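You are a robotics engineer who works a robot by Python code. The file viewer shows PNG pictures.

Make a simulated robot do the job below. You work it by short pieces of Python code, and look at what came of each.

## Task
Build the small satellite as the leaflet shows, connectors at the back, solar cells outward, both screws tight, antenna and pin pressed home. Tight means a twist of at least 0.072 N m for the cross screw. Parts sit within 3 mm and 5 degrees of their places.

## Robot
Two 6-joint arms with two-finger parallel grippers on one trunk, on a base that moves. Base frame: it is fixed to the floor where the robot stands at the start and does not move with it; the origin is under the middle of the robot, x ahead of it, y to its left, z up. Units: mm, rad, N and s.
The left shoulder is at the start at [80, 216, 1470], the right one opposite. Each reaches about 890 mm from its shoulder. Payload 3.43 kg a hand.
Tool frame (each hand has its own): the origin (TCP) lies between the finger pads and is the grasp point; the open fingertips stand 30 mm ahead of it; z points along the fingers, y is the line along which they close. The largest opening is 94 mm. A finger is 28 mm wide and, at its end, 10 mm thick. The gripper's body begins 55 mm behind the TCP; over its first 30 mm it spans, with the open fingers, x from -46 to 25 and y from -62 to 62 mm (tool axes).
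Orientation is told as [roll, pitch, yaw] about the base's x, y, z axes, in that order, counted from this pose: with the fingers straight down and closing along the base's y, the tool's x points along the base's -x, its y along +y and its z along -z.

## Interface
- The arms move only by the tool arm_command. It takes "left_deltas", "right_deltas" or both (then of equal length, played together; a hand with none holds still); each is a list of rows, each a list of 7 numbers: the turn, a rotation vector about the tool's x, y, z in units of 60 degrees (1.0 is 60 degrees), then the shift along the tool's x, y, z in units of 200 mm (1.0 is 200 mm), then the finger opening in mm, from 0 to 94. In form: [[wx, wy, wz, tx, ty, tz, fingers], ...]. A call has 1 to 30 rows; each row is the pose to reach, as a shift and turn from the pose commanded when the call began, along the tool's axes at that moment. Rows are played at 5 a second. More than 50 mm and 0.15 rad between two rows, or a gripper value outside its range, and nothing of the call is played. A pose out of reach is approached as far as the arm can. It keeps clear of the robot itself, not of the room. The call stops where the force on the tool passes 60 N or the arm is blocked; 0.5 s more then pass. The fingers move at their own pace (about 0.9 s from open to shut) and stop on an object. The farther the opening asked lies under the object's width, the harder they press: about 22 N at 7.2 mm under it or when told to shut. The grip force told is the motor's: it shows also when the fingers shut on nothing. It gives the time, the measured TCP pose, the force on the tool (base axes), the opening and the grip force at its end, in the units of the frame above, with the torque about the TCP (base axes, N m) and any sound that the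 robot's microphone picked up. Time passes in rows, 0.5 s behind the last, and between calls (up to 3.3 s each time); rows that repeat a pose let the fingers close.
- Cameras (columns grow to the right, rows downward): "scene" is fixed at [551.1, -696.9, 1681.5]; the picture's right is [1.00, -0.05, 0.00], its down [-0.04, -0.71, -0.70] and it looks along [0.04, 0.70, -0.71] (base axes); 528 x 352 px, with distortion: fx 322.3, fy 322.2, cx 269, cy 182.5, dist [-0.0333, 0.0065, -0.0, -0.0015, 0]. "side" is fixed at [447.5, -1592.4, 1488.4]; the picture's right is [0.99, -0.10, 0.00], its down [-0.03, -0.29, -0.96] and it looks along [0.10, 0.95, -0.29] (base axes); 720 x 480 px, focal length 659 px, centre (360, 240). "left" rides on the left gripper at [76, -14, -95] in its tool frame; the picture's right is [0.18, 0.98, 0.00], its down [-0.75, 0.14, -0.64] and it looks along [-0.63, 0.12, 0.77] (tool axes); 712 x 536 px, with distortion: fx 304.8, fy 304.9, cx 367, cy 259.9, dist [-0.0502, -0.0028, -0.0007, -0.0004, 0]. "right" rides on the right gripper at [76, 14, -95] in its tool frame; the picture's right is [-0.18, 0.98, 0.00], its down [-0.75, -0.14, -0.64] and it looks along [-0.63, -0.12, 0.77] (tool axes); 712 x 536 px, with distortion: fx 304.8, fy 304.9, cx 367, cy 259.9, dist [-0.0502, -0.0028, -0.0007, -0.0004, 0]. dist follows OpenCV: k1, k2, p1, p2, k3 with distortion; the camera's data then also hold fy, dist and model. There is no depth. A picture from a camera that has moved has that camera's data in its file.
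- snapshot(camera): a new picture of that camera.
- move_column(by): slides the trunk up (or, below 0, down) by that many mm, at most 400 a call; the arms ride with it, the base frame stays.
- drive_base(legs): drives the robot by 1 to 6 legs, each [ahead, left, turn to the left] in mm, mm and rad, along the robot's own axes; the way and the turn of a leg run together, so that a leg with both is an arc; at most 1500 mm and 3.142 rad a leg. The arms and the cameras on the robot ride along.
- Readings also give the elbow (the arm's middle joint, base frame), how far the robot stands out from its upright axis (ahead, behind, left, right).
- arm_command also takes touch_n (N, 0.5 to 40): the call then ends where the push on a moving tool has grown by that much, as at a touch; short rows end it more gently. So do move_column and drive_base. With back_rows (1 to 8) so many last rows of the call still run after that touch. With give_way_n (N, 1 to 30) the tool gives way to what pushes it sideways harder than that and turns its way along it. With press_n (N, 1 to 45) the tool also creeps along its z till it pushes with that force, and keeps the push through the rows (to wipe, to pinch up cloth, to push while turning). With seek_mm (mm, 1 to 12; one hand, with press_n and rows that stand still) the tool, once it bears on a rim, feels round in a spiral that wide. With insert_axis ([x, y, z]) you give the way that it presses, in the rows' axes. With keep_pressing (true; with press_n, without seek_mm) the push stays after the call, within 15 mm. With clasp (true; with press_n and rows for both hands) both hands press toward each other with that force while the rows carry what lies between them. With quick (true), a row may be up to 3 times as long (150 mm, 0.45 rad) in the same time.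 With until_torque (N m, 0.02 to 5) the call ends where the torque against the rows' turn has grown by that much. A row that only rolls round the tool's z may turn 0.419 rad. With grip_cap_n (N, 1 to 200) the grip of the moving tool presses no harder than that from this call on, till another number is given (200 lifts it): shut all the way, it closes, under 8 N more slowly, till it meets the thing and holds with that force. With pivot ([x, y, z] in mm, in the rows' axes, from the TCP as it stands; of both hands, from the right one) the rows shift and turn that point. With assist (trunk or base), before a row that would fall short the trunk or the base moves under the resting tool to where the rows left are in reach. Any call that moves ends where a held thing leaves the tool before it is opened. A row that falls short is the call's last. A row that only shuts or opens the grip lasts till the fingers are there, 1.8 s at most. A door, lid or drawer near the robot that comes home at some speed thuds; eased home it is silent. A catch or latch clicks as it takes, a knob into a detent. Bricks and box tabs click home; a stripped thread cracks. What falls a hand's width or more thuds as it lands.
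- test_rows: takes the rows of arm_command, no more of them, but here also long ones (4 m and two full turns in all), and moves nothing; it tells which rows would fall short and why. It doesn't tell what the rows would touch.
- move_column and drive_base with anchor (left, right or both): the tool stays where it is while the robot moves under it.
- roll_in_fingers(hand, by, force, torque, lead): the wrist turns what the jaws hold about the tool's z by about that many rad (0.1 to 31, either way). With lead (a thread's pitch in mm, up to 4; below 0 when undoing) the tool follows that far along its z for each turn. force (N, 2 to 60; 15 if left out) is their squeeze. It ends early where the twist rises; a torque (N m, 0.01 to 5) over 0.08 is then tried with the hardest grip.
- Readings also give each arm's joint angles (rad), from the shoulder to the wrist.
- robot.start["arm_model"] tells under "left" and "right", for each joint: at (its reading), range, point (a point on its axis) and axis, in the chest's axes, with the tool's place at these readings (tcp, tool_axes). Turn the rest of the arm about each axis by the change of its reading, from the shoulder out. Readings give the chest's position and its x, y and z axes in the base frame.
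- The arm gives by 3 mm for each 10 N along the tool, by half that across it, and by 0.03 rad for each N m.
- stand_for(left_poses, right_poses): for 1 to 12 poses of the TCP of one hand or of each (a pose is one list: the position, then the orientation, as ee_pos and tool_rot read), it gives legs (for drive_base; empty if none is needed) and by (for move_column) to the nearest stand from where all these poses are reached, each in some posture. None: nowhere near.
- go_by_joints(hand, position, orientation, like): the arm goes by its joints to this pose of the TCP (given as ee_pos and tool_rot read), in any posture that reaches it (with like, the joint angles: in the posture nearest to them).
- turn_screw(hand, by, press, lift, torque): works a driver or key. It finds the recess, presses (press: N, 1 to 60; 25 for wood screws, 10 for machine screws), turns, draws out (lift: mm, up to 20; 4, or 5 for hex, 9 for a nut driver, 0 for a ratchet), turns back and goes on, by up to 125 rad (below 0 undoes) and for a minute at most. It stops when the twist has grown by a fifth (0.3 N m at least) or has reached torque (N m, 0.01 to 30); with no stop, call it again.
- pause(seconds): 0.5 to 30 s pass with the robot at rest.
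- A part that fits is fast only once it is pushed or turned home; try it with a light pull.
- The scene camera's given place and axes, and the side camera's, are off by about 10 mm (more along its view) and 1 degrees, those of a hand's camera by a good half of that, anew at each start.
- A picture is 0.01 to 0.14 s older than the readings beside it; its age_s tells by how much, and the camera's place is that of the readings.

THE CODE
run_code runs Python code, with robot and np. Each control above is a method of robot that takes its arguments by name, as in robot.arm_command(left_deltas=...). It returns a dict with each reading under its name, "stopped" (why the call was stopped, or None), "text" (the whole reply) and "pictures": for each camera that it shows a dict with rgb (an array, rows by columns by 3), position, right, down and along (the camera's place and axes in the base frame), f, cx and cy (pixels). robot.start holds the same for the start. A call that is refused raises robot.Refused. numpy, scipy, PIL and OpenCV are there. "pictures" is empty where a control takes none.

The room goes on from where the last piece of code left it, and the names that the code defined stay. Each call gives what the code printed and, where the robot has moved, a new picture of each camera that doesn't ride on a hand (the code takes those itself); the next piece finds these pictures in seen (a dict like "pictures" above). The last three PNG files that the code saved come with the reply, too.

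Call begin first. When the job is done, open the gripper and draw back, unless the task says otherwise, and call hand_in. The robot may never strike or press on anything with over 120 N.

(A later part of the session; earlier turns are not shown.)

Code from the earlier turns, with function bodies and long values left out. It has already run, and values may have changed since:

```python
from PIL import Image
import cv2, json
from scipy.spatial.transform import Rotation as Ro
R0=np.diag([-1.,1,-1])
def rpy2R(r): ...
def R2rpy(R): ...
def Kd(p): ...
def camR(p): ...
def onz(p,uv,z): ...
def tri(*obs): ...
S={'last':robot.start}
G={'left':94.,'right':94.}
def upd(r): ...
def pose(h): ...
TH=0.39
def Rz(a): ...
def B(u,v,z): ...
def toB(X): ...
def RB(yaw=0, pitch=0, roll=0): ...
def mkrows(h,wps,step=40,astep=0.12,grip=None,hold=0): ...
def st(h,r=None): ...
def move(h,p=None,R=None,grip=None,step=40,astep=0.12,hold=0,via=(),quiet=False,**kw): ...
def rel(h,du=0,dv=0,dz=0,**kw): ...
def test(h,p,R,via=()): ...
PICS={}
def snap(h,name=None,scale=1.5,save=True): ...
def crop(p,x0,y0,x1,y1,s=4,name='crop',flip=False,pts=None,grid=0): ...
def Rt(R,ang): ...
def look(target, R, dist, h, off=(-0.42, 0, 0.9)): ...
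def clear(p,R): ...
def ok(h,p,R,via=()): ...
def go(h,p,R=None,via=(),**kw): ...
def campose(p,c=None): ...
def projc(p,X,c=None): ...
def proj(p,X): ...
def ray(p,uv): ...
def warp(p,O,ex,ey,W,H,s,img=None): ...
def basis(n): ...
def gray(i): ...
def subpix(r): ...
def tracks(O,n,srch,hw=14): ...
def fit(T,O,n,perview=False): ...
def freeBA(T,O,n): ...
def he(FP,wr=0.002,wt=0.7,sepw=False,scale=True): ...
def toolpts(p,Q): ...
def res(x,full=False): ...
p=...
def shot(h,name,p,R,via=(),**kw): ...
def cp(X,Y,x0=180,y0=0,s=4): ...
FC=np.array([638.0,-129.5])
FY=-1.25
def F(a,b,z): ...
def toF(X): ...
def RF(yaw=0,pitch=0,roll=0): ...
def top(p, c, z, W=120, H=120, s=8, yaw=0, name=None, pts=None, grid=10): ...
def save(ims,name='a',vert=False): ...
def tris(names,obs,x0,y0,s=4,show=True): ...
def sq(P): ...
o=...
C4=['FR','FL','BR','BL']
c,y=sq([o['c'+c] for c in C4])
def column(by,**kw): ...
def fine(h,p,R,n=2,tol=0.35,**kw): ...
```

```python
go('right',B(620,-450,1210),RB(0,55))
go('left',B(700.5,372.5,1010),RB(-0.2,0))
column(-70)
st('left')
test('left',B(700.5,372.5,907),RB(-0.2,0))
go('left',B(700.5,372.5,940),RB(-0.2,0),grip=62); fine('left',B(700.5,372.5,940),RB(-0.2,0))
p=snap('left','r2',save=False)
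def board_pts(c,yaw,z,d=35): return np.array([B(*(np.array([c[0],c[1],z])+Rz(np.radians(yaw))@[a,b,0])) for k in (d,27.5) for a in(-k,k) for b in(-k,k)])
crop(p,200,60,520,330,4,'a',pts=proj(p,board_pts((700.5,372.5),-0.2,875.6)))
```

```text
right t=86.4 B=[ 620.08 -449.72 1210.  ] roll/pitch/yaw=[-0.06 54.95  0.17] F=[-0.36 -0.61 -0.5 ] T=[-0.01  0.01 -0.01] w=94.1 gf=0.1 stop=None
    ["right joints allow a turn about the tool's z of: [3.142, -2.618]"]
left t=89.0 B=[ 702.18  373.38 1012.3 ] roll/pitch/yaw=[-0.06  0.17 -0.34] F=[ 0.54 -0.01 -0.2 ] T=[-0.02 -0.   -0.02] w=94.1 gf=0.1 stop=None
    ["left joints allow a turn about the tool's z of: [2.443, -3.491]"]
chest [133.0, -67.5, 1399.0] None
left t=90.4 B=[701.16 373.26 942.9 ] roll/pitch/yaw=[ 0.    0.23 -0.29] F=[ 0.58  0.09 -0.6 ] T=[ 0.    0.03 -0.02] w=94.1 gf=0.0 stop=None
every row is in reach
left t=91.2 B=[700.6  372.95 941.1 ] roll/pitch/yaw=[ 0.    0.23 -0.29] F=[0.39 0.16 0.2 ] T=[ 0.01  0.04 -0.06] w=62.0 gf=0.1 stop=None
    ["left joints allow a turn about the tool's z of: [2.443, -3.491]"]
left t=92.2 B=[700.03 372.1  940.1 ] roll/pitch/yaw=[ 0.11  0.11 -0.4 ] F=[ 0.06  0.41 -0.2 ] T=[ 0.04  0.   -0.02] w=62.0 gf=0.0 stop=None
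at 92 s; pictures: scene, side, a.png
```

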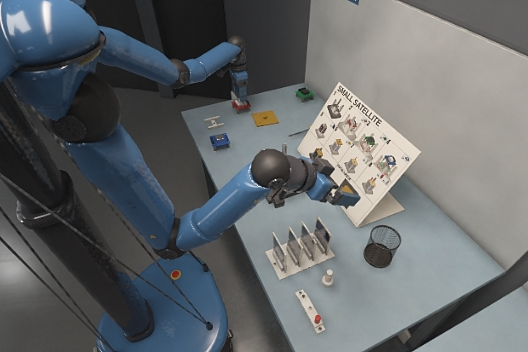

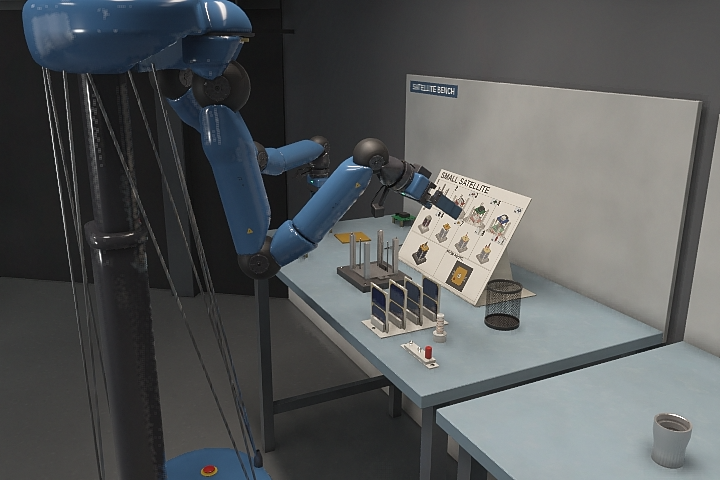

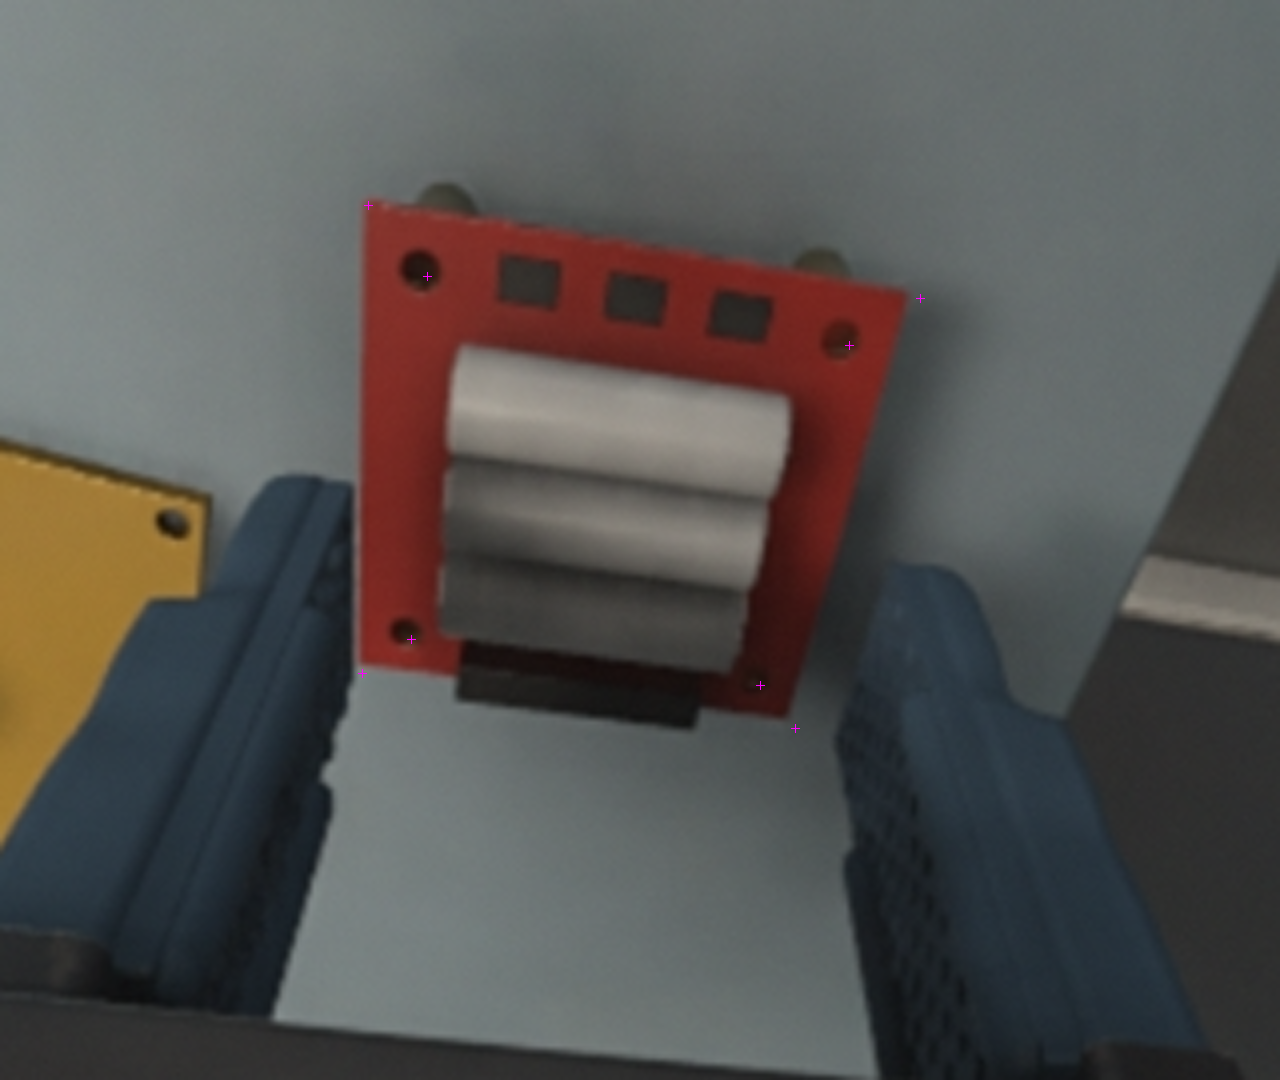

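```python
R=RB(-0.2,0)
move('left',B(699.8,371.8,914),R,grip=54,hold=1)
move('left',B(699.8,371.8,902),R,step=1.5,touch_n=3)
p,_=pose('left'); z=p[2]
move('left',B(699.8,371.8,z+1.8),R,hold=1)
def grip(h,w,hold=0,**kw):
    G[h]=float(w); r=upd(robot.arm_command(**{h+'_deltas':[[0,0,0,0,0,0,float(w)]]*(1+hold)},**kw)); st(h); return r
grip('left',0,hold=2)
p=snap('left','r3',save=False); crop(p,200,60,520,330,4,'a',grid=20)
```

```text
left t=93.1 B=[699.97 371.69 913.7 ] roll/pitch/yaw=[-0.11  0.11  0.17] F=[ 0.09 -0.04 -0.2 ] T=[-0.    0.02 -0.02] w=53.9 gf=0.2 stop=None
    ["left joints allow a turn about the tool's z of: [2.443, -3.491]"]
left t=95.2 B=[700.5  371.91 905.  ] roll/pitch/yaw=[-0.06  0.06 -0.23] F=[0.79 0.87 0.6 ] T=[0.02 0.   0.01] w=53.9 gf=0.1 stop=stopped in row 8 (left hand): the force on the tool changed by as much as was asked; the commanded pose now lies on the row's line, as far along as the tool got
    ["left joints allow a turn about the tool's z of: [2.443, -3.491]", "stopped in row 8 (left hand): the force on the tool changed by as much as was asked; the commanded pose now lies on the row's line, as far along as the tool got"]
left t=95.7 B=[700.09 371.97 907.4 ] roll/pitch/yaw=[-0.06  0.17 -0.23] F=[ 0.2  -0.84 -1.  ] T=[ 0.02 -0.02  0.02] w=53.9 gf=0.1 stop=None
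    ["left joints allow a turn about the tool's z of: [2.443, -3.491]"]
left t=97.1 B=[700.27 371.35 907.5 ] roll/pitch/yaw=[-0.06  0.06 -0.23] F=[-0.07  0.35  1.6 ] T=[-0.07  0.04  0.  ] w=43.4 gf=21.9 stop=None
at 97 s; pictures: scene, side, a.png
```

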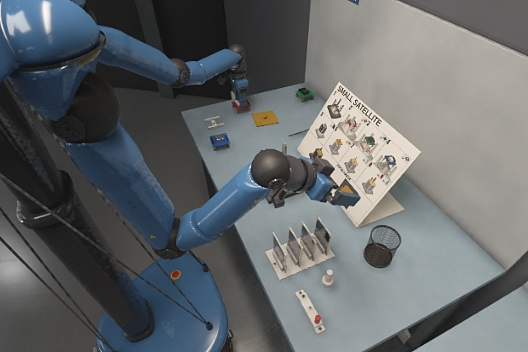

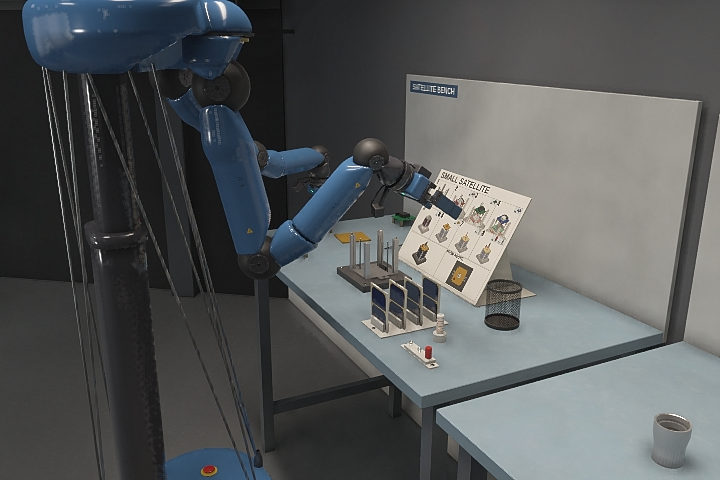

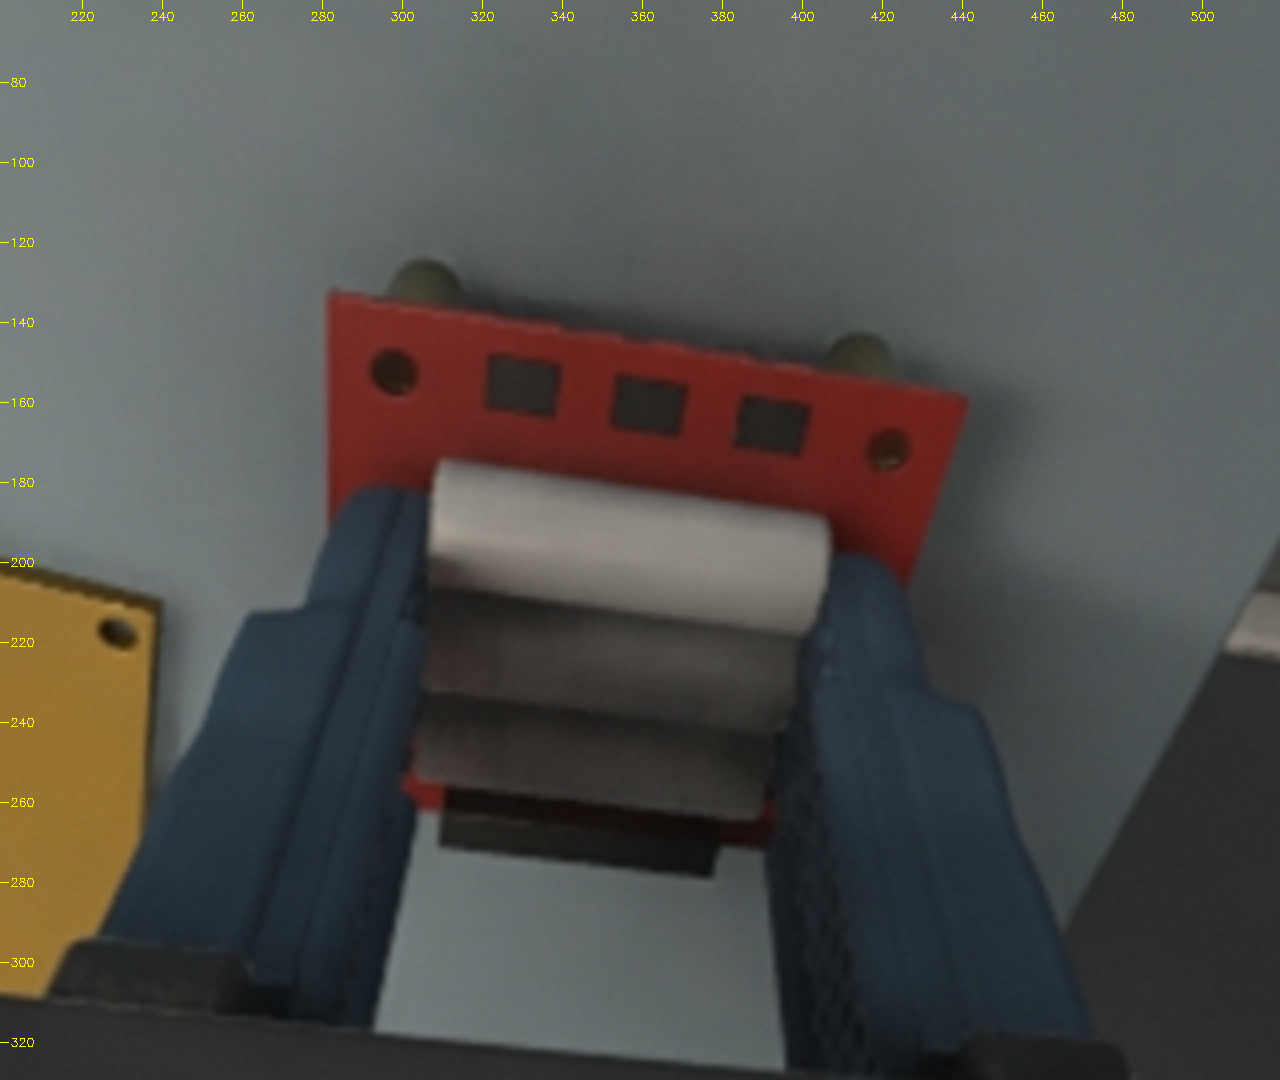

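```python
def intool(p,uv,zt):
    if isinstance(p,str): p=PICS[p]
    o,v=ray(p,uv); o=(o-p['tcp'])@p['R']; v=v@p['R']; return o+v*(zt-o[2])/v[2]
for q in [(395,372),(888,450),(328,292),(968,398)]: print(intool('r3',cp(*q,200,60),32.3))
rel('left',dz=40,step=15)
column(70)
go('left',B(690,300,1060),RB(-0.2,0))
shot('left','r4',F(0,0,1050),RF(0,0),step=30)
crop('r4',200,0,520,330,4,'a',grid=20)
```

```text
[ 27.35 -26.31  32.3 ]
[27.33 28.19 32.3 ]
[ 34.73 -33.37  32.3 ]
[34.63 35.16 32.3 ]
left t=98.1 B=[698.86 369.77 947.9 ] roll/pitch/yaw=[-0.06 -0.06 -0.23] F=[ 0.15  0.37 -1.  ] T=[ 0.    0.   -0.03] w=43.4 gf=21.8 stop=None
    ["left joints allow a turn about the tool's z of: [2.443, -3.491]"]
chest [133.3, -67.3, 1469.4] None
left t=100.7 B=[ 692.82  297.22 1060.  ] roll/pitch/yaw=[ 0.   -0.   -0.23] F=[ 0.75  0.23 -0.6 ] T=[ 0.    0.   -0.02] w=43.4 gf=21.4 stop=None
    ["left joints allow a turn about the tool's z of: [2.618, -3.316]"]
left t=104.9 B=[ 637.36 -130.73 1049.2 ] roll/pitch/yaw=[ 0.11 -0.23 -0.97] F=[ 0.56  0.31 -2.2 ] T=[ 0.01  0.02 -0.01] w=43.4 gf=21.5 stop=None
at 105 s; pictures: scene, side, a.png
```

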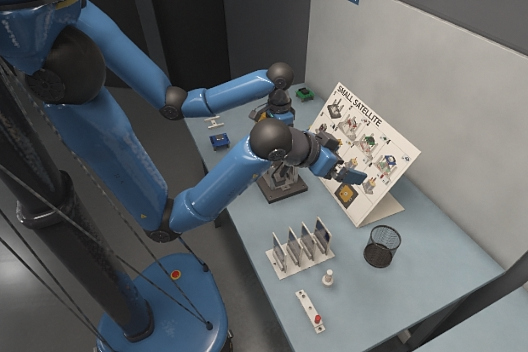

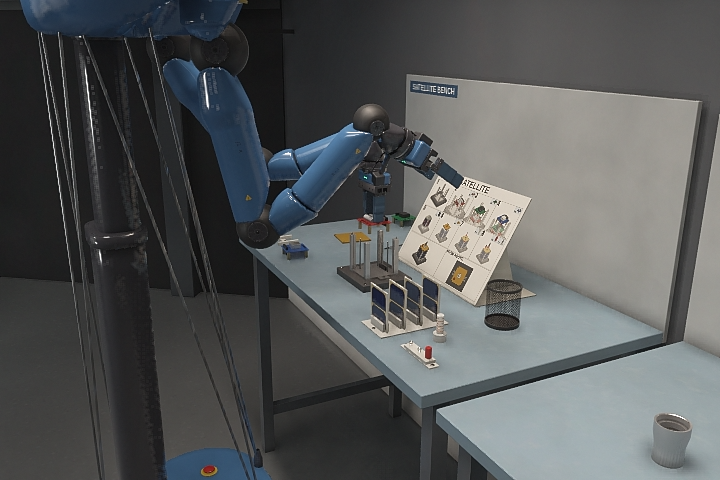

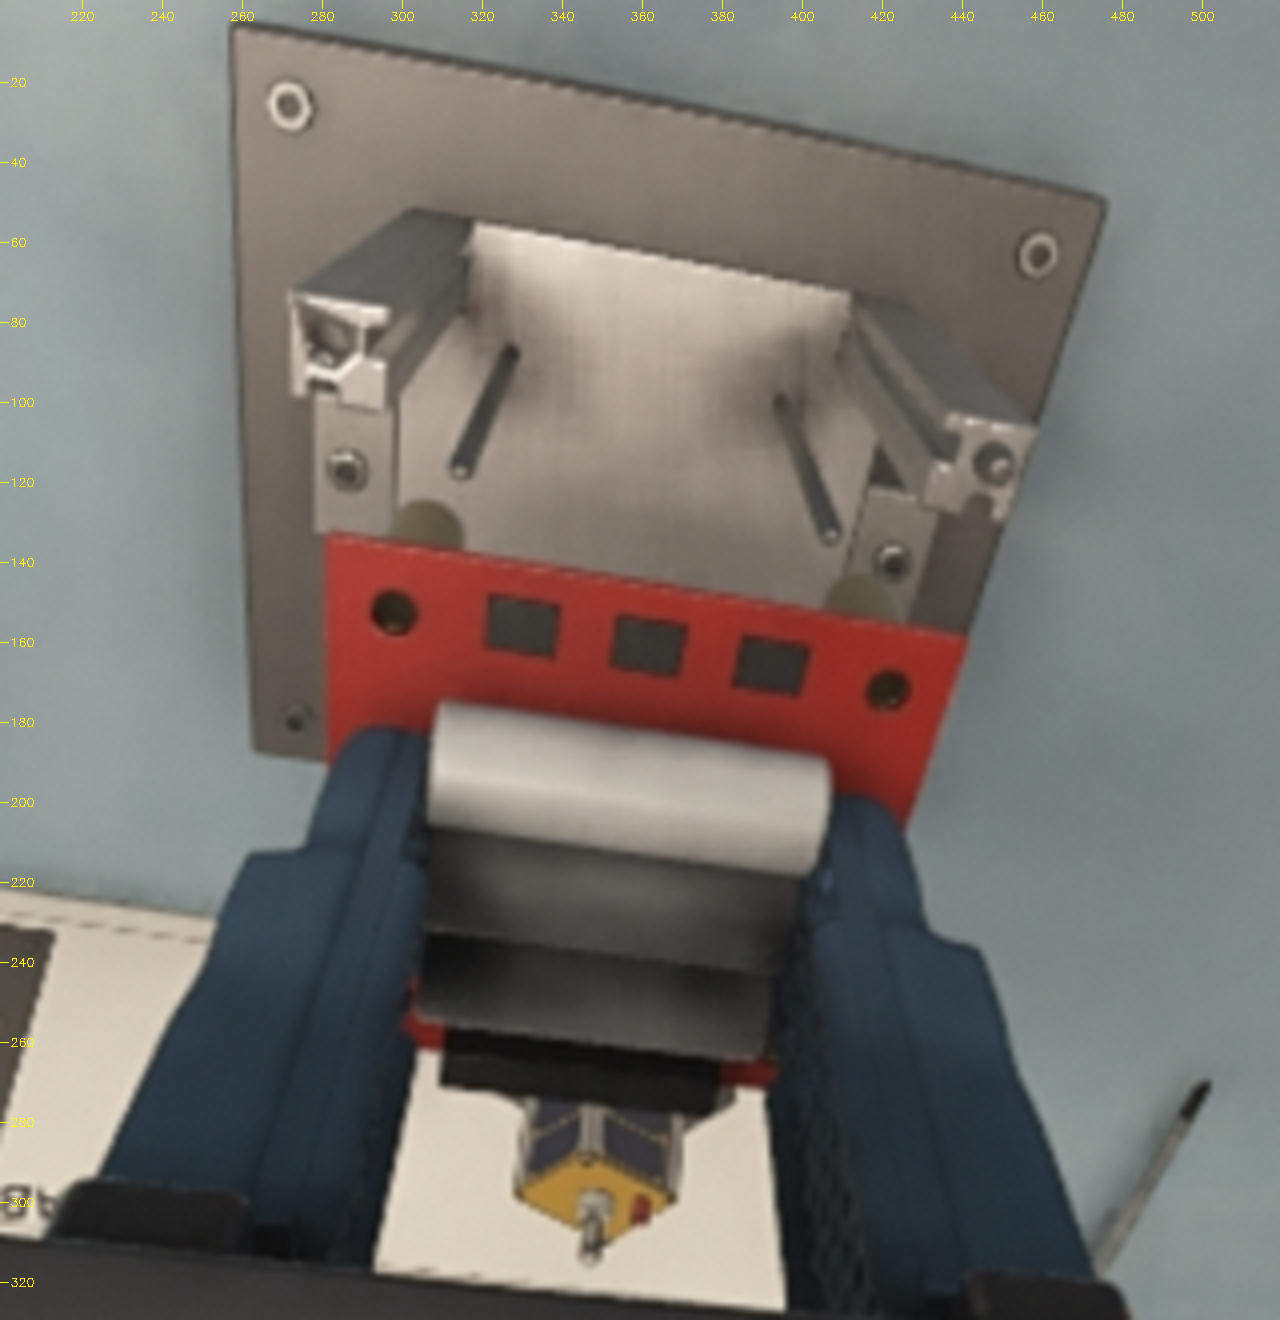

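```python
print([toF(onz(PICS['r4'],cp(*q,200,0),962.6)) for q in [(461,471),(832,535)]])
go('left',F(0,-0.9,1027),RF(0,0),step=12); fine('left',F(0,-0.9,1027),RF(0,0))
p=snap('left','r5',save=False)
crop('r5',240,60,500,240,6,'a',grid=20,pts=proj(p,[F(-27.5,b,z) for b in(-27.5,27.5) for z in (962.6,874)]+[F(-49.2,-49.2,972.7),F(-49.2,49.2,972.7)]))
```

```text
[array([-27.46, -25.79, 962.6 ]), array([-27.54,  28.83, 962.6 ])]
left t=105.8 B=[ 636.46 -128.96 1028.  ] roll/pitch/yaw=[-0.17  0.34 -1.6 ] F=[ 0.22 -0.52 -1.4 ] T=[ 0.01  0.01 -0.03] w=43.4 gf=22.3 stop=None
    ["left joints allow a turn about the tool's z of: [3.316, -2.443]"]
left t=106.9 B=[ 638.27 -130.35 1027.8 ] roll/pitch/yaw=[ 0.06 -0.17 -1.2 ] F=[ 0.   0.  -0.5] T=[ 0.04  0.01 -0.05] w=43.4 gf=22.2 stop=None
at 107 s; pictures: scene, side, a.png
```

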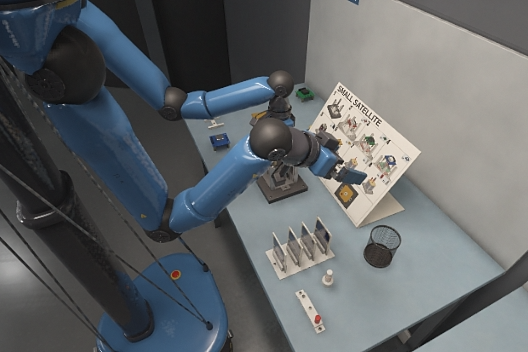

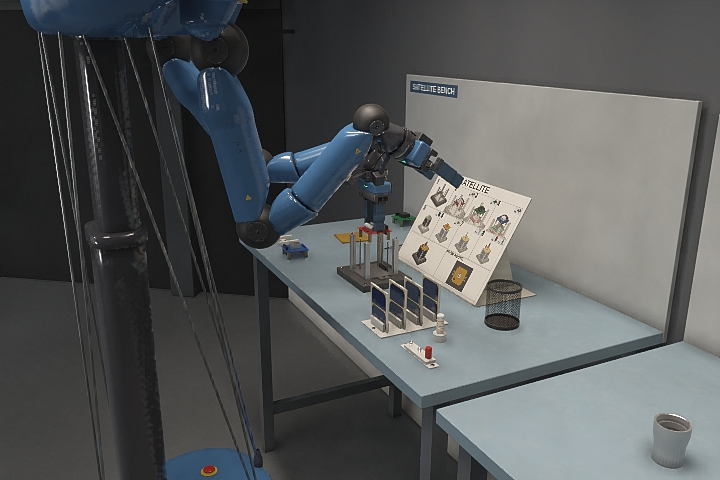

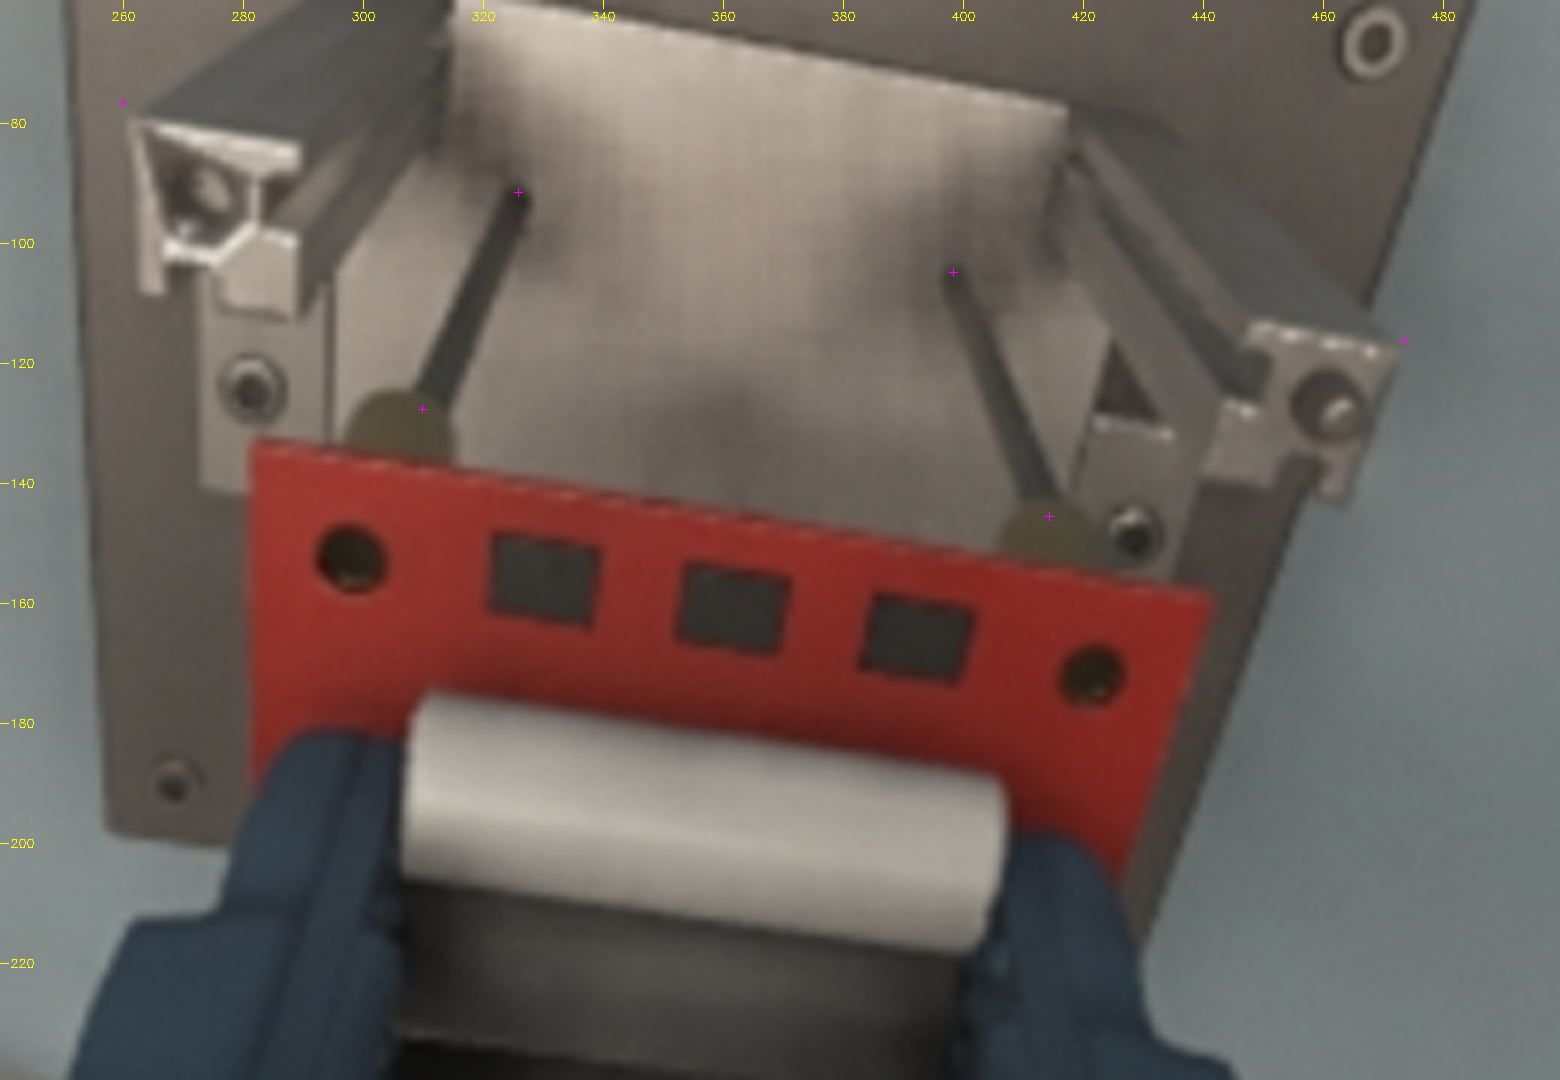

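```python
def stF(h):
    p,R=pose(h); r=S['last']; e=Ro.from_matrix(Rz(-TH-np.radians(FY))@R@R0.T).as_euler('xyz',degrees=True)
    print(f"   frame: {toF(p)} rpy={e*[1,-1,1]} F={toB(r[h+'_ft_force'])} T={toB(r[h+'_wrist_torque'])} w={r[h+'_grip_width']} {'STOP' if r['stopped'] else ''}")
def down(h,p,R,step=2,touch=4,**kw):
    r=move(h,p,R,step=step,touch_n=touch,quiet=True,**kw) ; stF(h); return r
r=down('left',F(0.7,-0.9,1005),RF(0,0),step=1.5,touch=4)
p=snap('left','r6',save=False)
crop('r6',220,60,520,260,5,'a',grid=20,pts=proj(p,[F(-27.5,b,z) for b in(-27.5,27.5) for z in (962.6,874)]+[F(-49.2,-49.2,972.7),F(-49.2,49.2,972.7)]))
```

```text
frame: [  -0.24    0.   1004.  ] rpy=[-0.11  0.17  0.1 ] F=[ 0.21  0.24 -0.9 ] T=[ 0.    0.03 -0.04] w=43.4
at 111 s; pictures: scene, side, a.png
```

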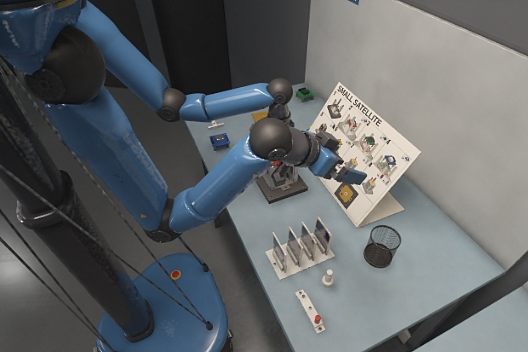

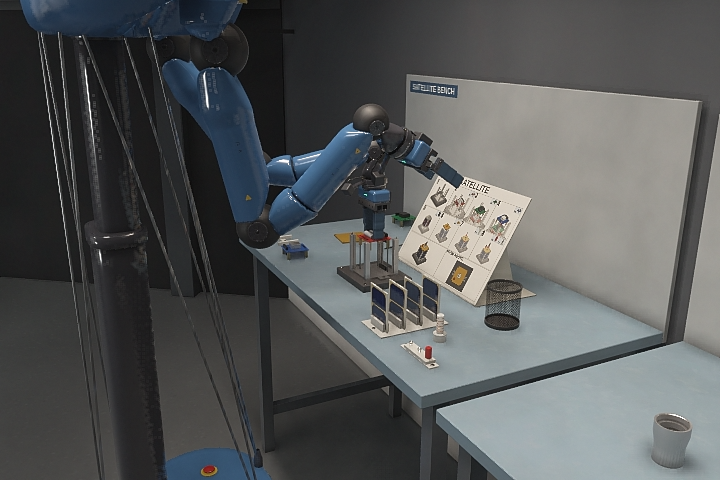

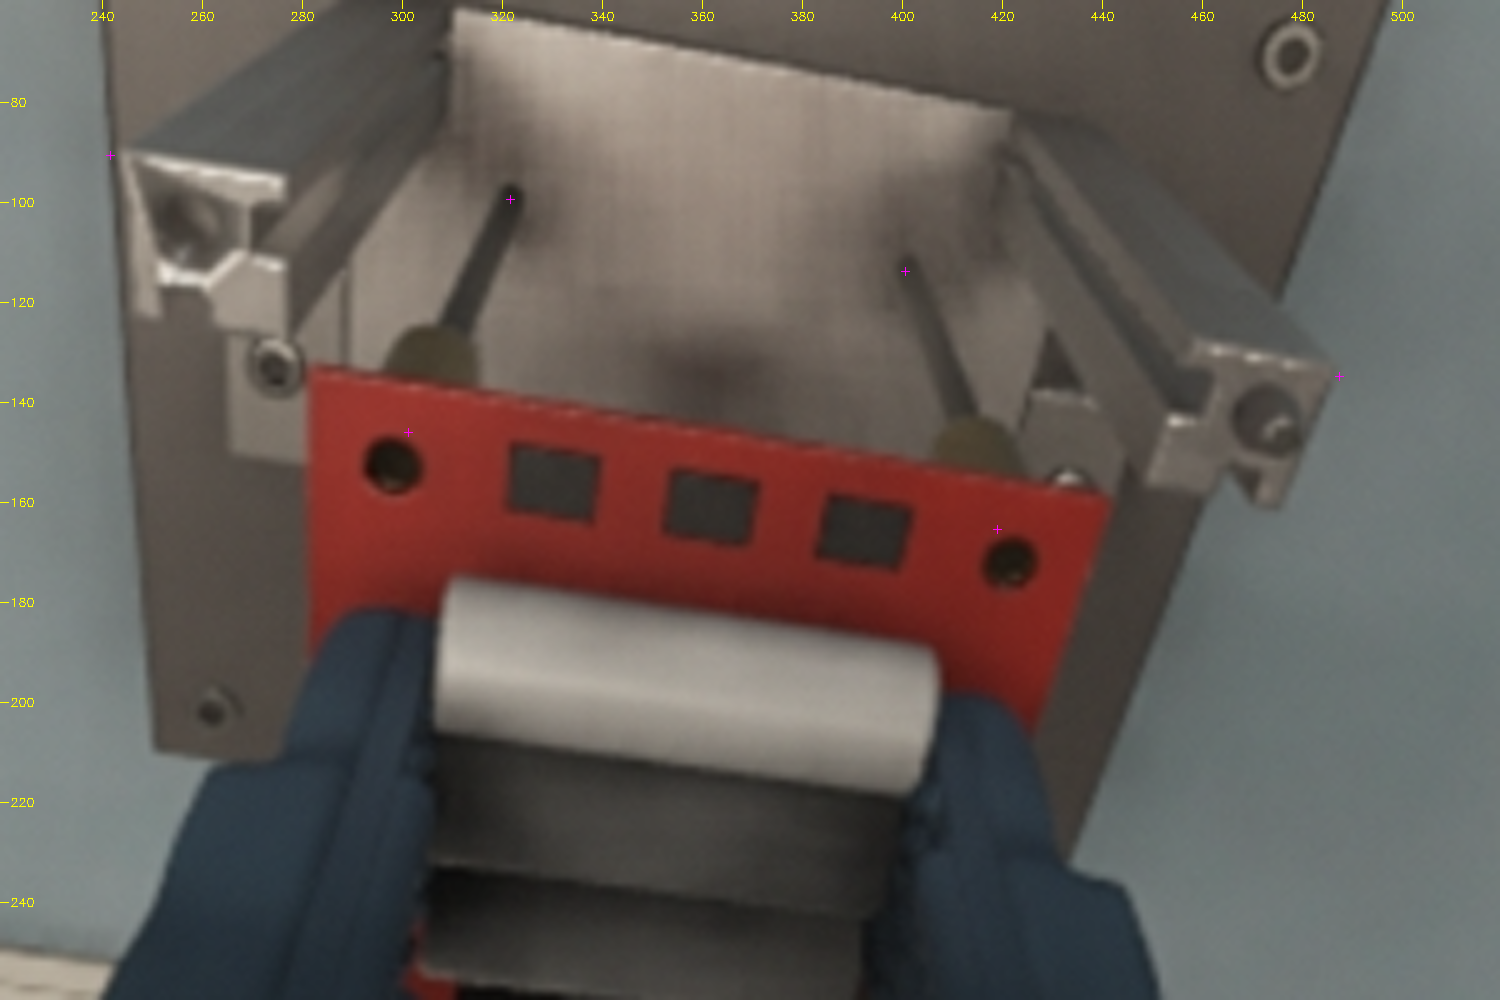

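```python
def dz(h,d,step=2,touch=4,du=0,dv=0,**kw):
    p,R=pose(h); r=move(h,p+B(du,dv,d),R,step=step,quiet=True,**({'touch_n':touch} if touch else {}),**kw); stF(h)
    ex=[l for l in r['text'].split('\n') if l and not l.startswith(('t:','left_','right_','trunk travel','robot x','stands out','chest','left joints allow','right joints allow','stopped in row'))]
    if ex: print('   ',ex)
    return r
r=dz('left',-60,step=4,touch=5)
if not r['stopped']: r=dz('left',-22,step=1.5,touch=5)
p=snap('left','r7',save=False); crop('r7',130,30,600,330,3,'a',grid=20)
```

```text
frame: [ -0.67  -0.26 943.7 ] rpy=[-0.11  0.06  0.1 ] F=[-0.92  0.38 -1.3 ] T=[ 0.01  0.06 -0.03] w=43.4 
left t=116.4 B=[ 637.6  -128.56  933.5 ] roll/pitch/yaw=[-0.    0.17 -1.15] F=[-0.54 -0.53  0.6 ] T=[0.05 0.02 0.  ] w=43.4 gf=22.0 stop=stopped in row 10 (left hand): the force on the tool changed by as much as was asked; the commanded pose now lies on the row's line, as far along as the tool got
   frame: [ -0.42   0.93 933.5 ] rpy=[-0.    0.17  0.1 ] F=[-0.54 -0.53  0.6 ] T=[0.05 0.02 0.  ] w=43.4 STOP
at 116 s; pictures: scene, side, a.png
```

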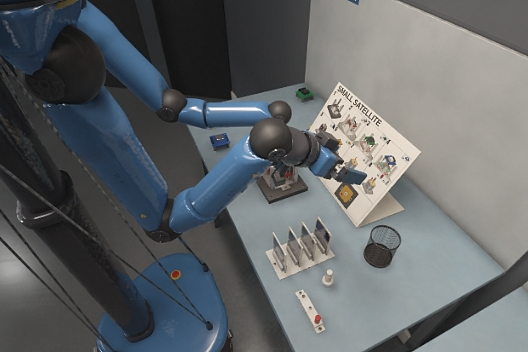

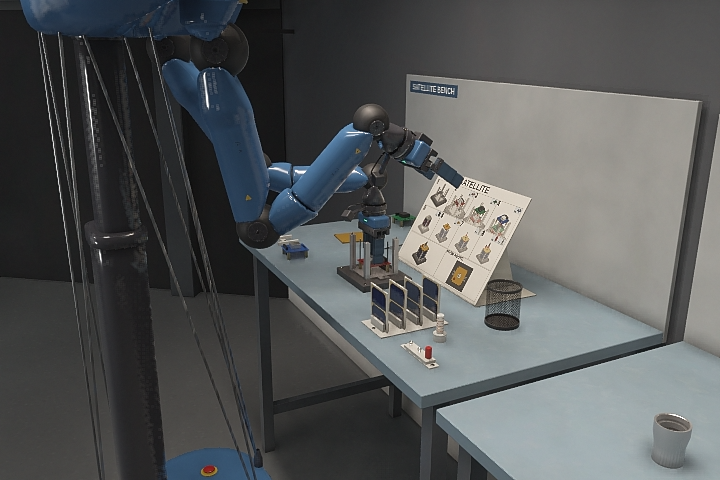

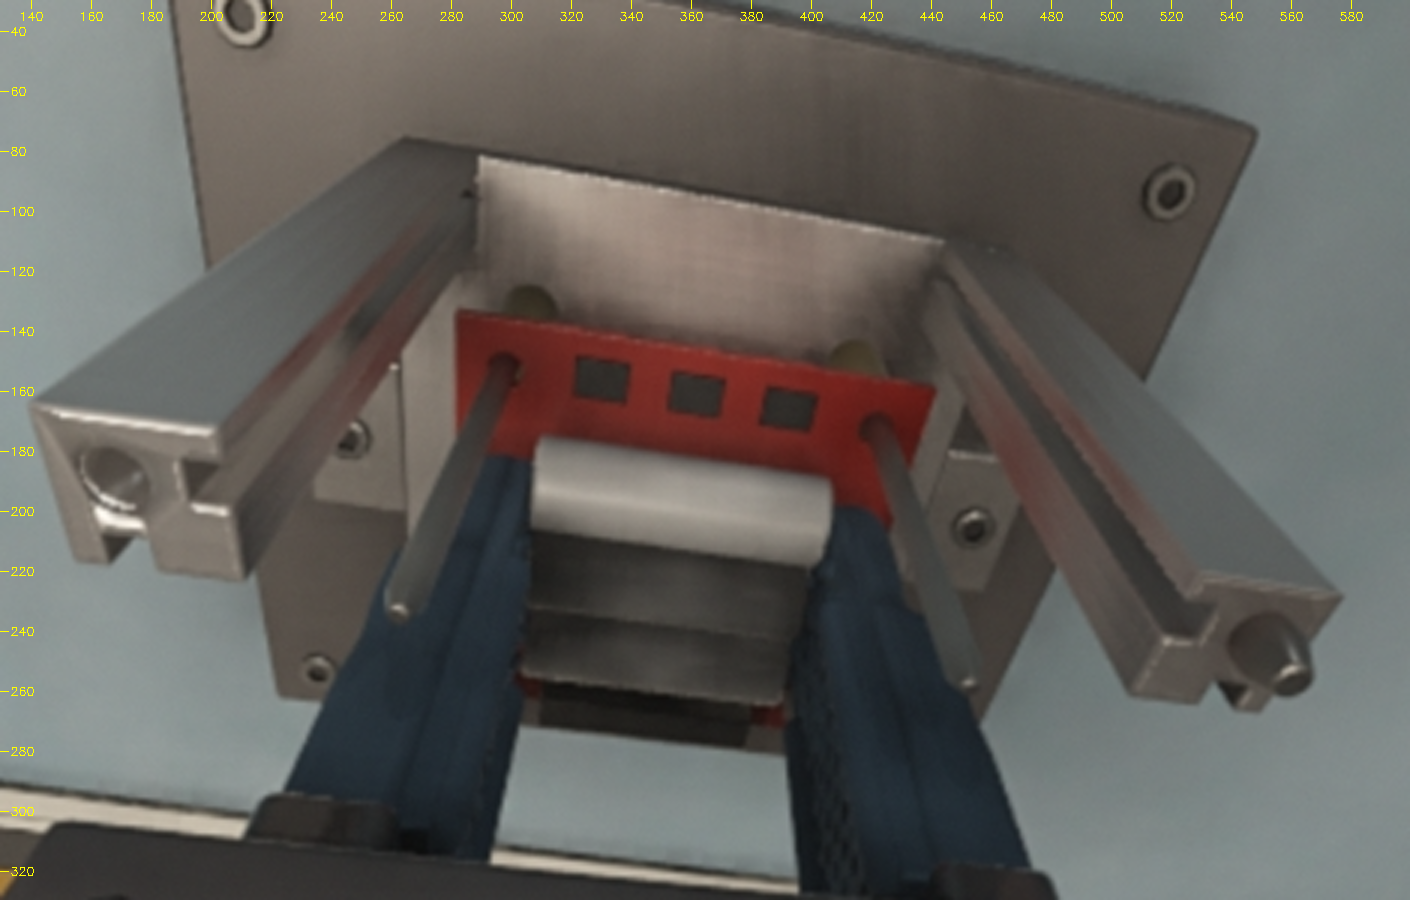

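```python
def force(h,sec=0.6):
    r=upd(robot.pause(seconds=sec)); stF(h); return toB(r[h+'_ft_force'])
for i in range(3):
    dz('left',-1.3,step=0.7,touch=0); f=force('left')
    if f[2]>10: break
```

```text
frame: [ -0.38   1.02 933.5 ] rpy=[-0.    0.17  0.1 ] F=[-0.57 -1.39  2.4 ] T=[ 0.04  0.1  -0.03] w=43.4 
   frame: [ -0.38   1.02 933.5 ] rpy=[-0.    0.17  0.1 ] F=[-1.28 -2.07  3.3 ] T=[ 0.06  0.07 -0.02] w=43.4 
   frame: [ -0.38   1.02 933.5 ] rpy=[-0.    0.17  0.1 ] F=[-3.28  1.24  6.  ] T=[-0.05 -0.21  0.04] w=43.4 
   frame: [ -0.42   0.93 933.5 ] rpy=[-0.    0.06  0.1 ] F=[-2.87  1.18  4.7 ] T=[ 0.02 -0.2   0.01] w=43.4 
   frame: [ -0.42   0.93 933.5 ] rpy=[-0.    0.06  0.1 ] F=[-1.53  1.28  7.2 ] T=[ 0.16 -0.16  0.03] w=43.4 
   frame: [ -0.46   0.84 933.5 ] rpy=[-0.    0.06  0.1 ] F=[-0.33  0.24  6.7 ] T=[ 0.11  0.29 -0.01] w=43.4
at 120 s; pictures: scene, side
```

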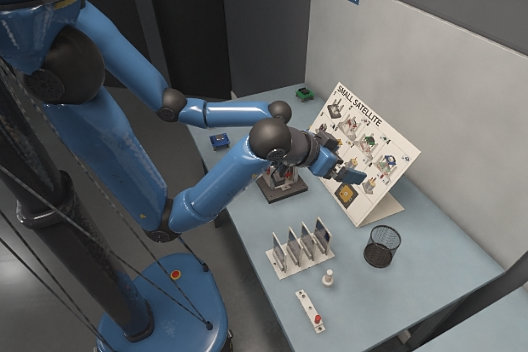

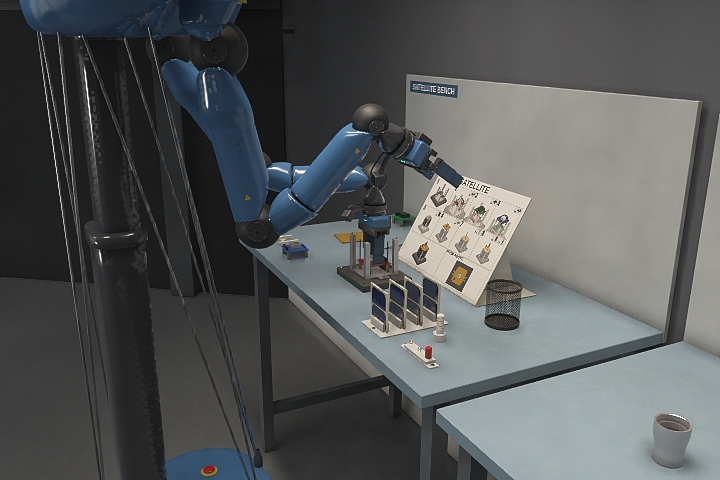

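```python
dz('left',2.5,step=1.5,touch=0)
grip('left',54)
dz('left',100,step=15,touch=0)
p=snap('left','r8',save=False); crop('r8',220,20,500,280,4,'a',grid=20,pts=proj(p,[F(a,b,901.2) for a in(-35,35) for b in(-35,35)]))
s_=robot.snapshot(camera='side')['pictures']['side']; crop(s_,325,215,420,300,10,'b')
```

```text
frame: [ -0.42   0.93 933.5 ] rpy=[-0.    0.06  0.1 ] F=[-1.44  0.7   3.  ] T=[-0.04  0.19 -0.05] w=43.4 
left t=122.2 B=[ 637.88 -128.68  933.2 ] roll/pitch/yaw=[ 0.    0.06 -1.15] F=[ 0.18 -0.08  0.1 ] T=[-0.   -0.01  0.01] w=54.4 gf=0.0 stop=None
   frame: [  -0.57   -0.3  1033.2 ] rpy=[-0.    0.17  0.1 ] F=[-0.5  0.1 -0.3] T=[ 0.02 -0.04 -0.01] w=54.4
at 124 s; pictures: scene, side, a.png, b.png
```

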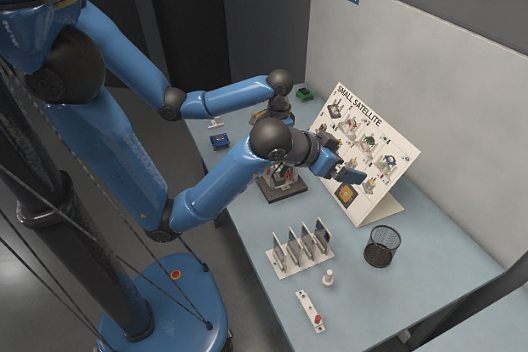

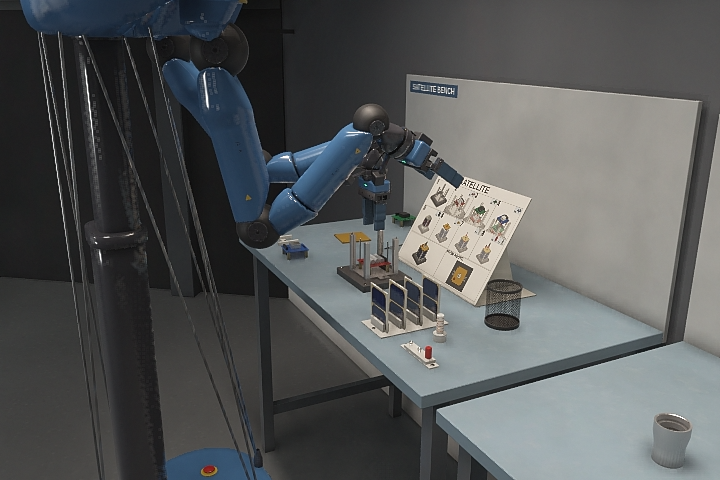

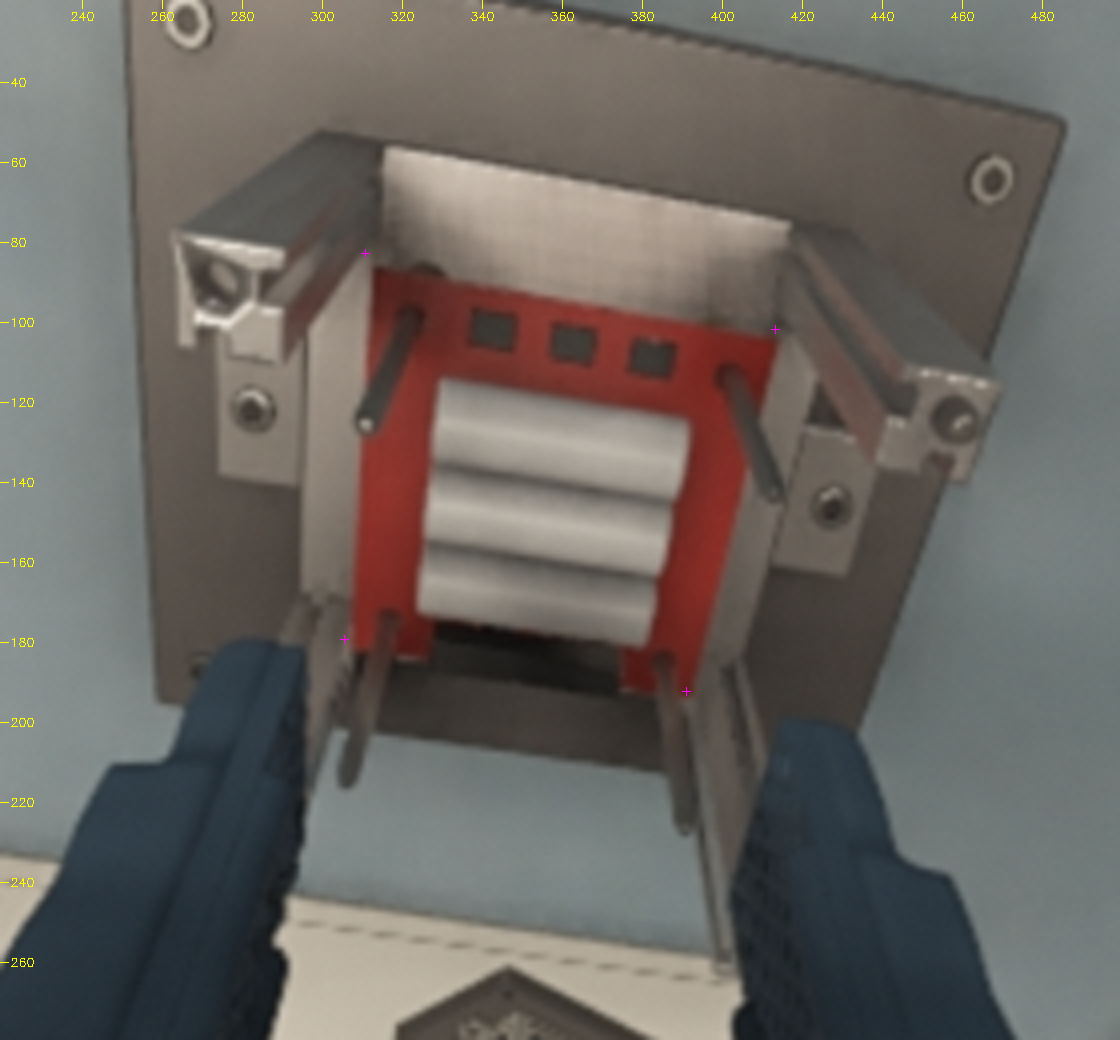

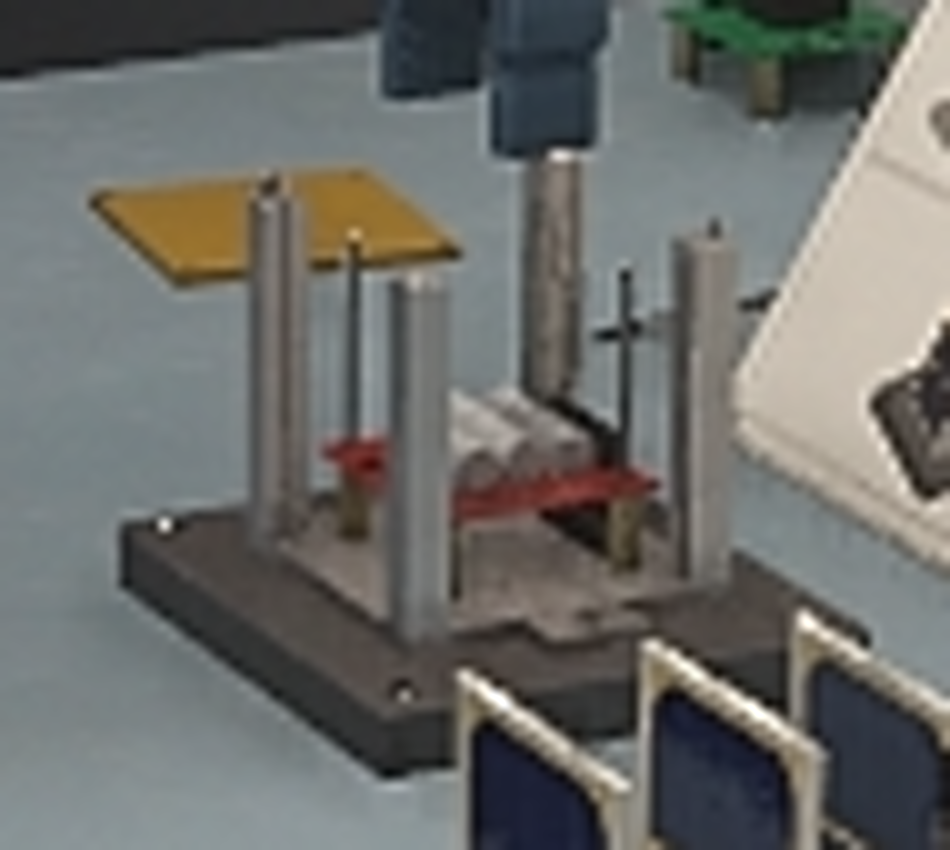

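```python
go('left',B(700,150,1075),RB(0,15))
go('left',B(810,300,1060),RB(0,30),grip=94)
p=snap('left','g0',save=False); crop('g0',0,0,712,400,2,'c',flip=True)
s1=robot.snapshot(camera='scene')['pictures']['scene']; s2=robot.snapshot(camera='side')['pictures']['side']
crop(s1,0,0,300,352,3,'a',grid=20); crop(s2,0,0,400,480,2,'b',grid=20)
print(S['last']['stands out'],S['last']['robot x, y, heading'])
print(robot.stand_for(left_poses=[list(B(1008,338,z))+list(R2rpy(RB(90,0))) for z in (905,1000)]))
```

```text
left t=126.1 B=[ 702.1  149.6 1073.6] roll/pitch/yaw=[-0.17 15.13 -0.11] F=[-0.5  0.1  0.4] T=[ 0.03  0.01 -0.03] w=54.4 gf=0.1 stop=None
    ["left joints allow a turn about the tool's z of: [2.793, -2.967]"]
left t=127.5 B=[ 809.36  302.18 1059.4 ] roll/pitch/yaw=[ 0.   30.02  0.17] F=[0.41 0.48 0.7 ] T=[0.01 0.02 0.  ] w=94.0 gf=0.0 stop=None
    ["left joints allow a turn about the tool's z of: [2.618, -3.316]"]
[740.0, 385.0, 474.0, 400.0] [131.6, -67.2, 0.392]
{'stopped': None, 'text': 'legs: [[150.0, 225.0, 0.0], [0.0, 0.0, -1.047]]\nby: -100.0', 'legs': [[150.0, 225.0, 0.0], [0.0, 0.0, -1.047]], 'by': -100.0, 'pictures': {}}
at 127 s; pictures: scene, side, c.png, a.png, b.png
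```

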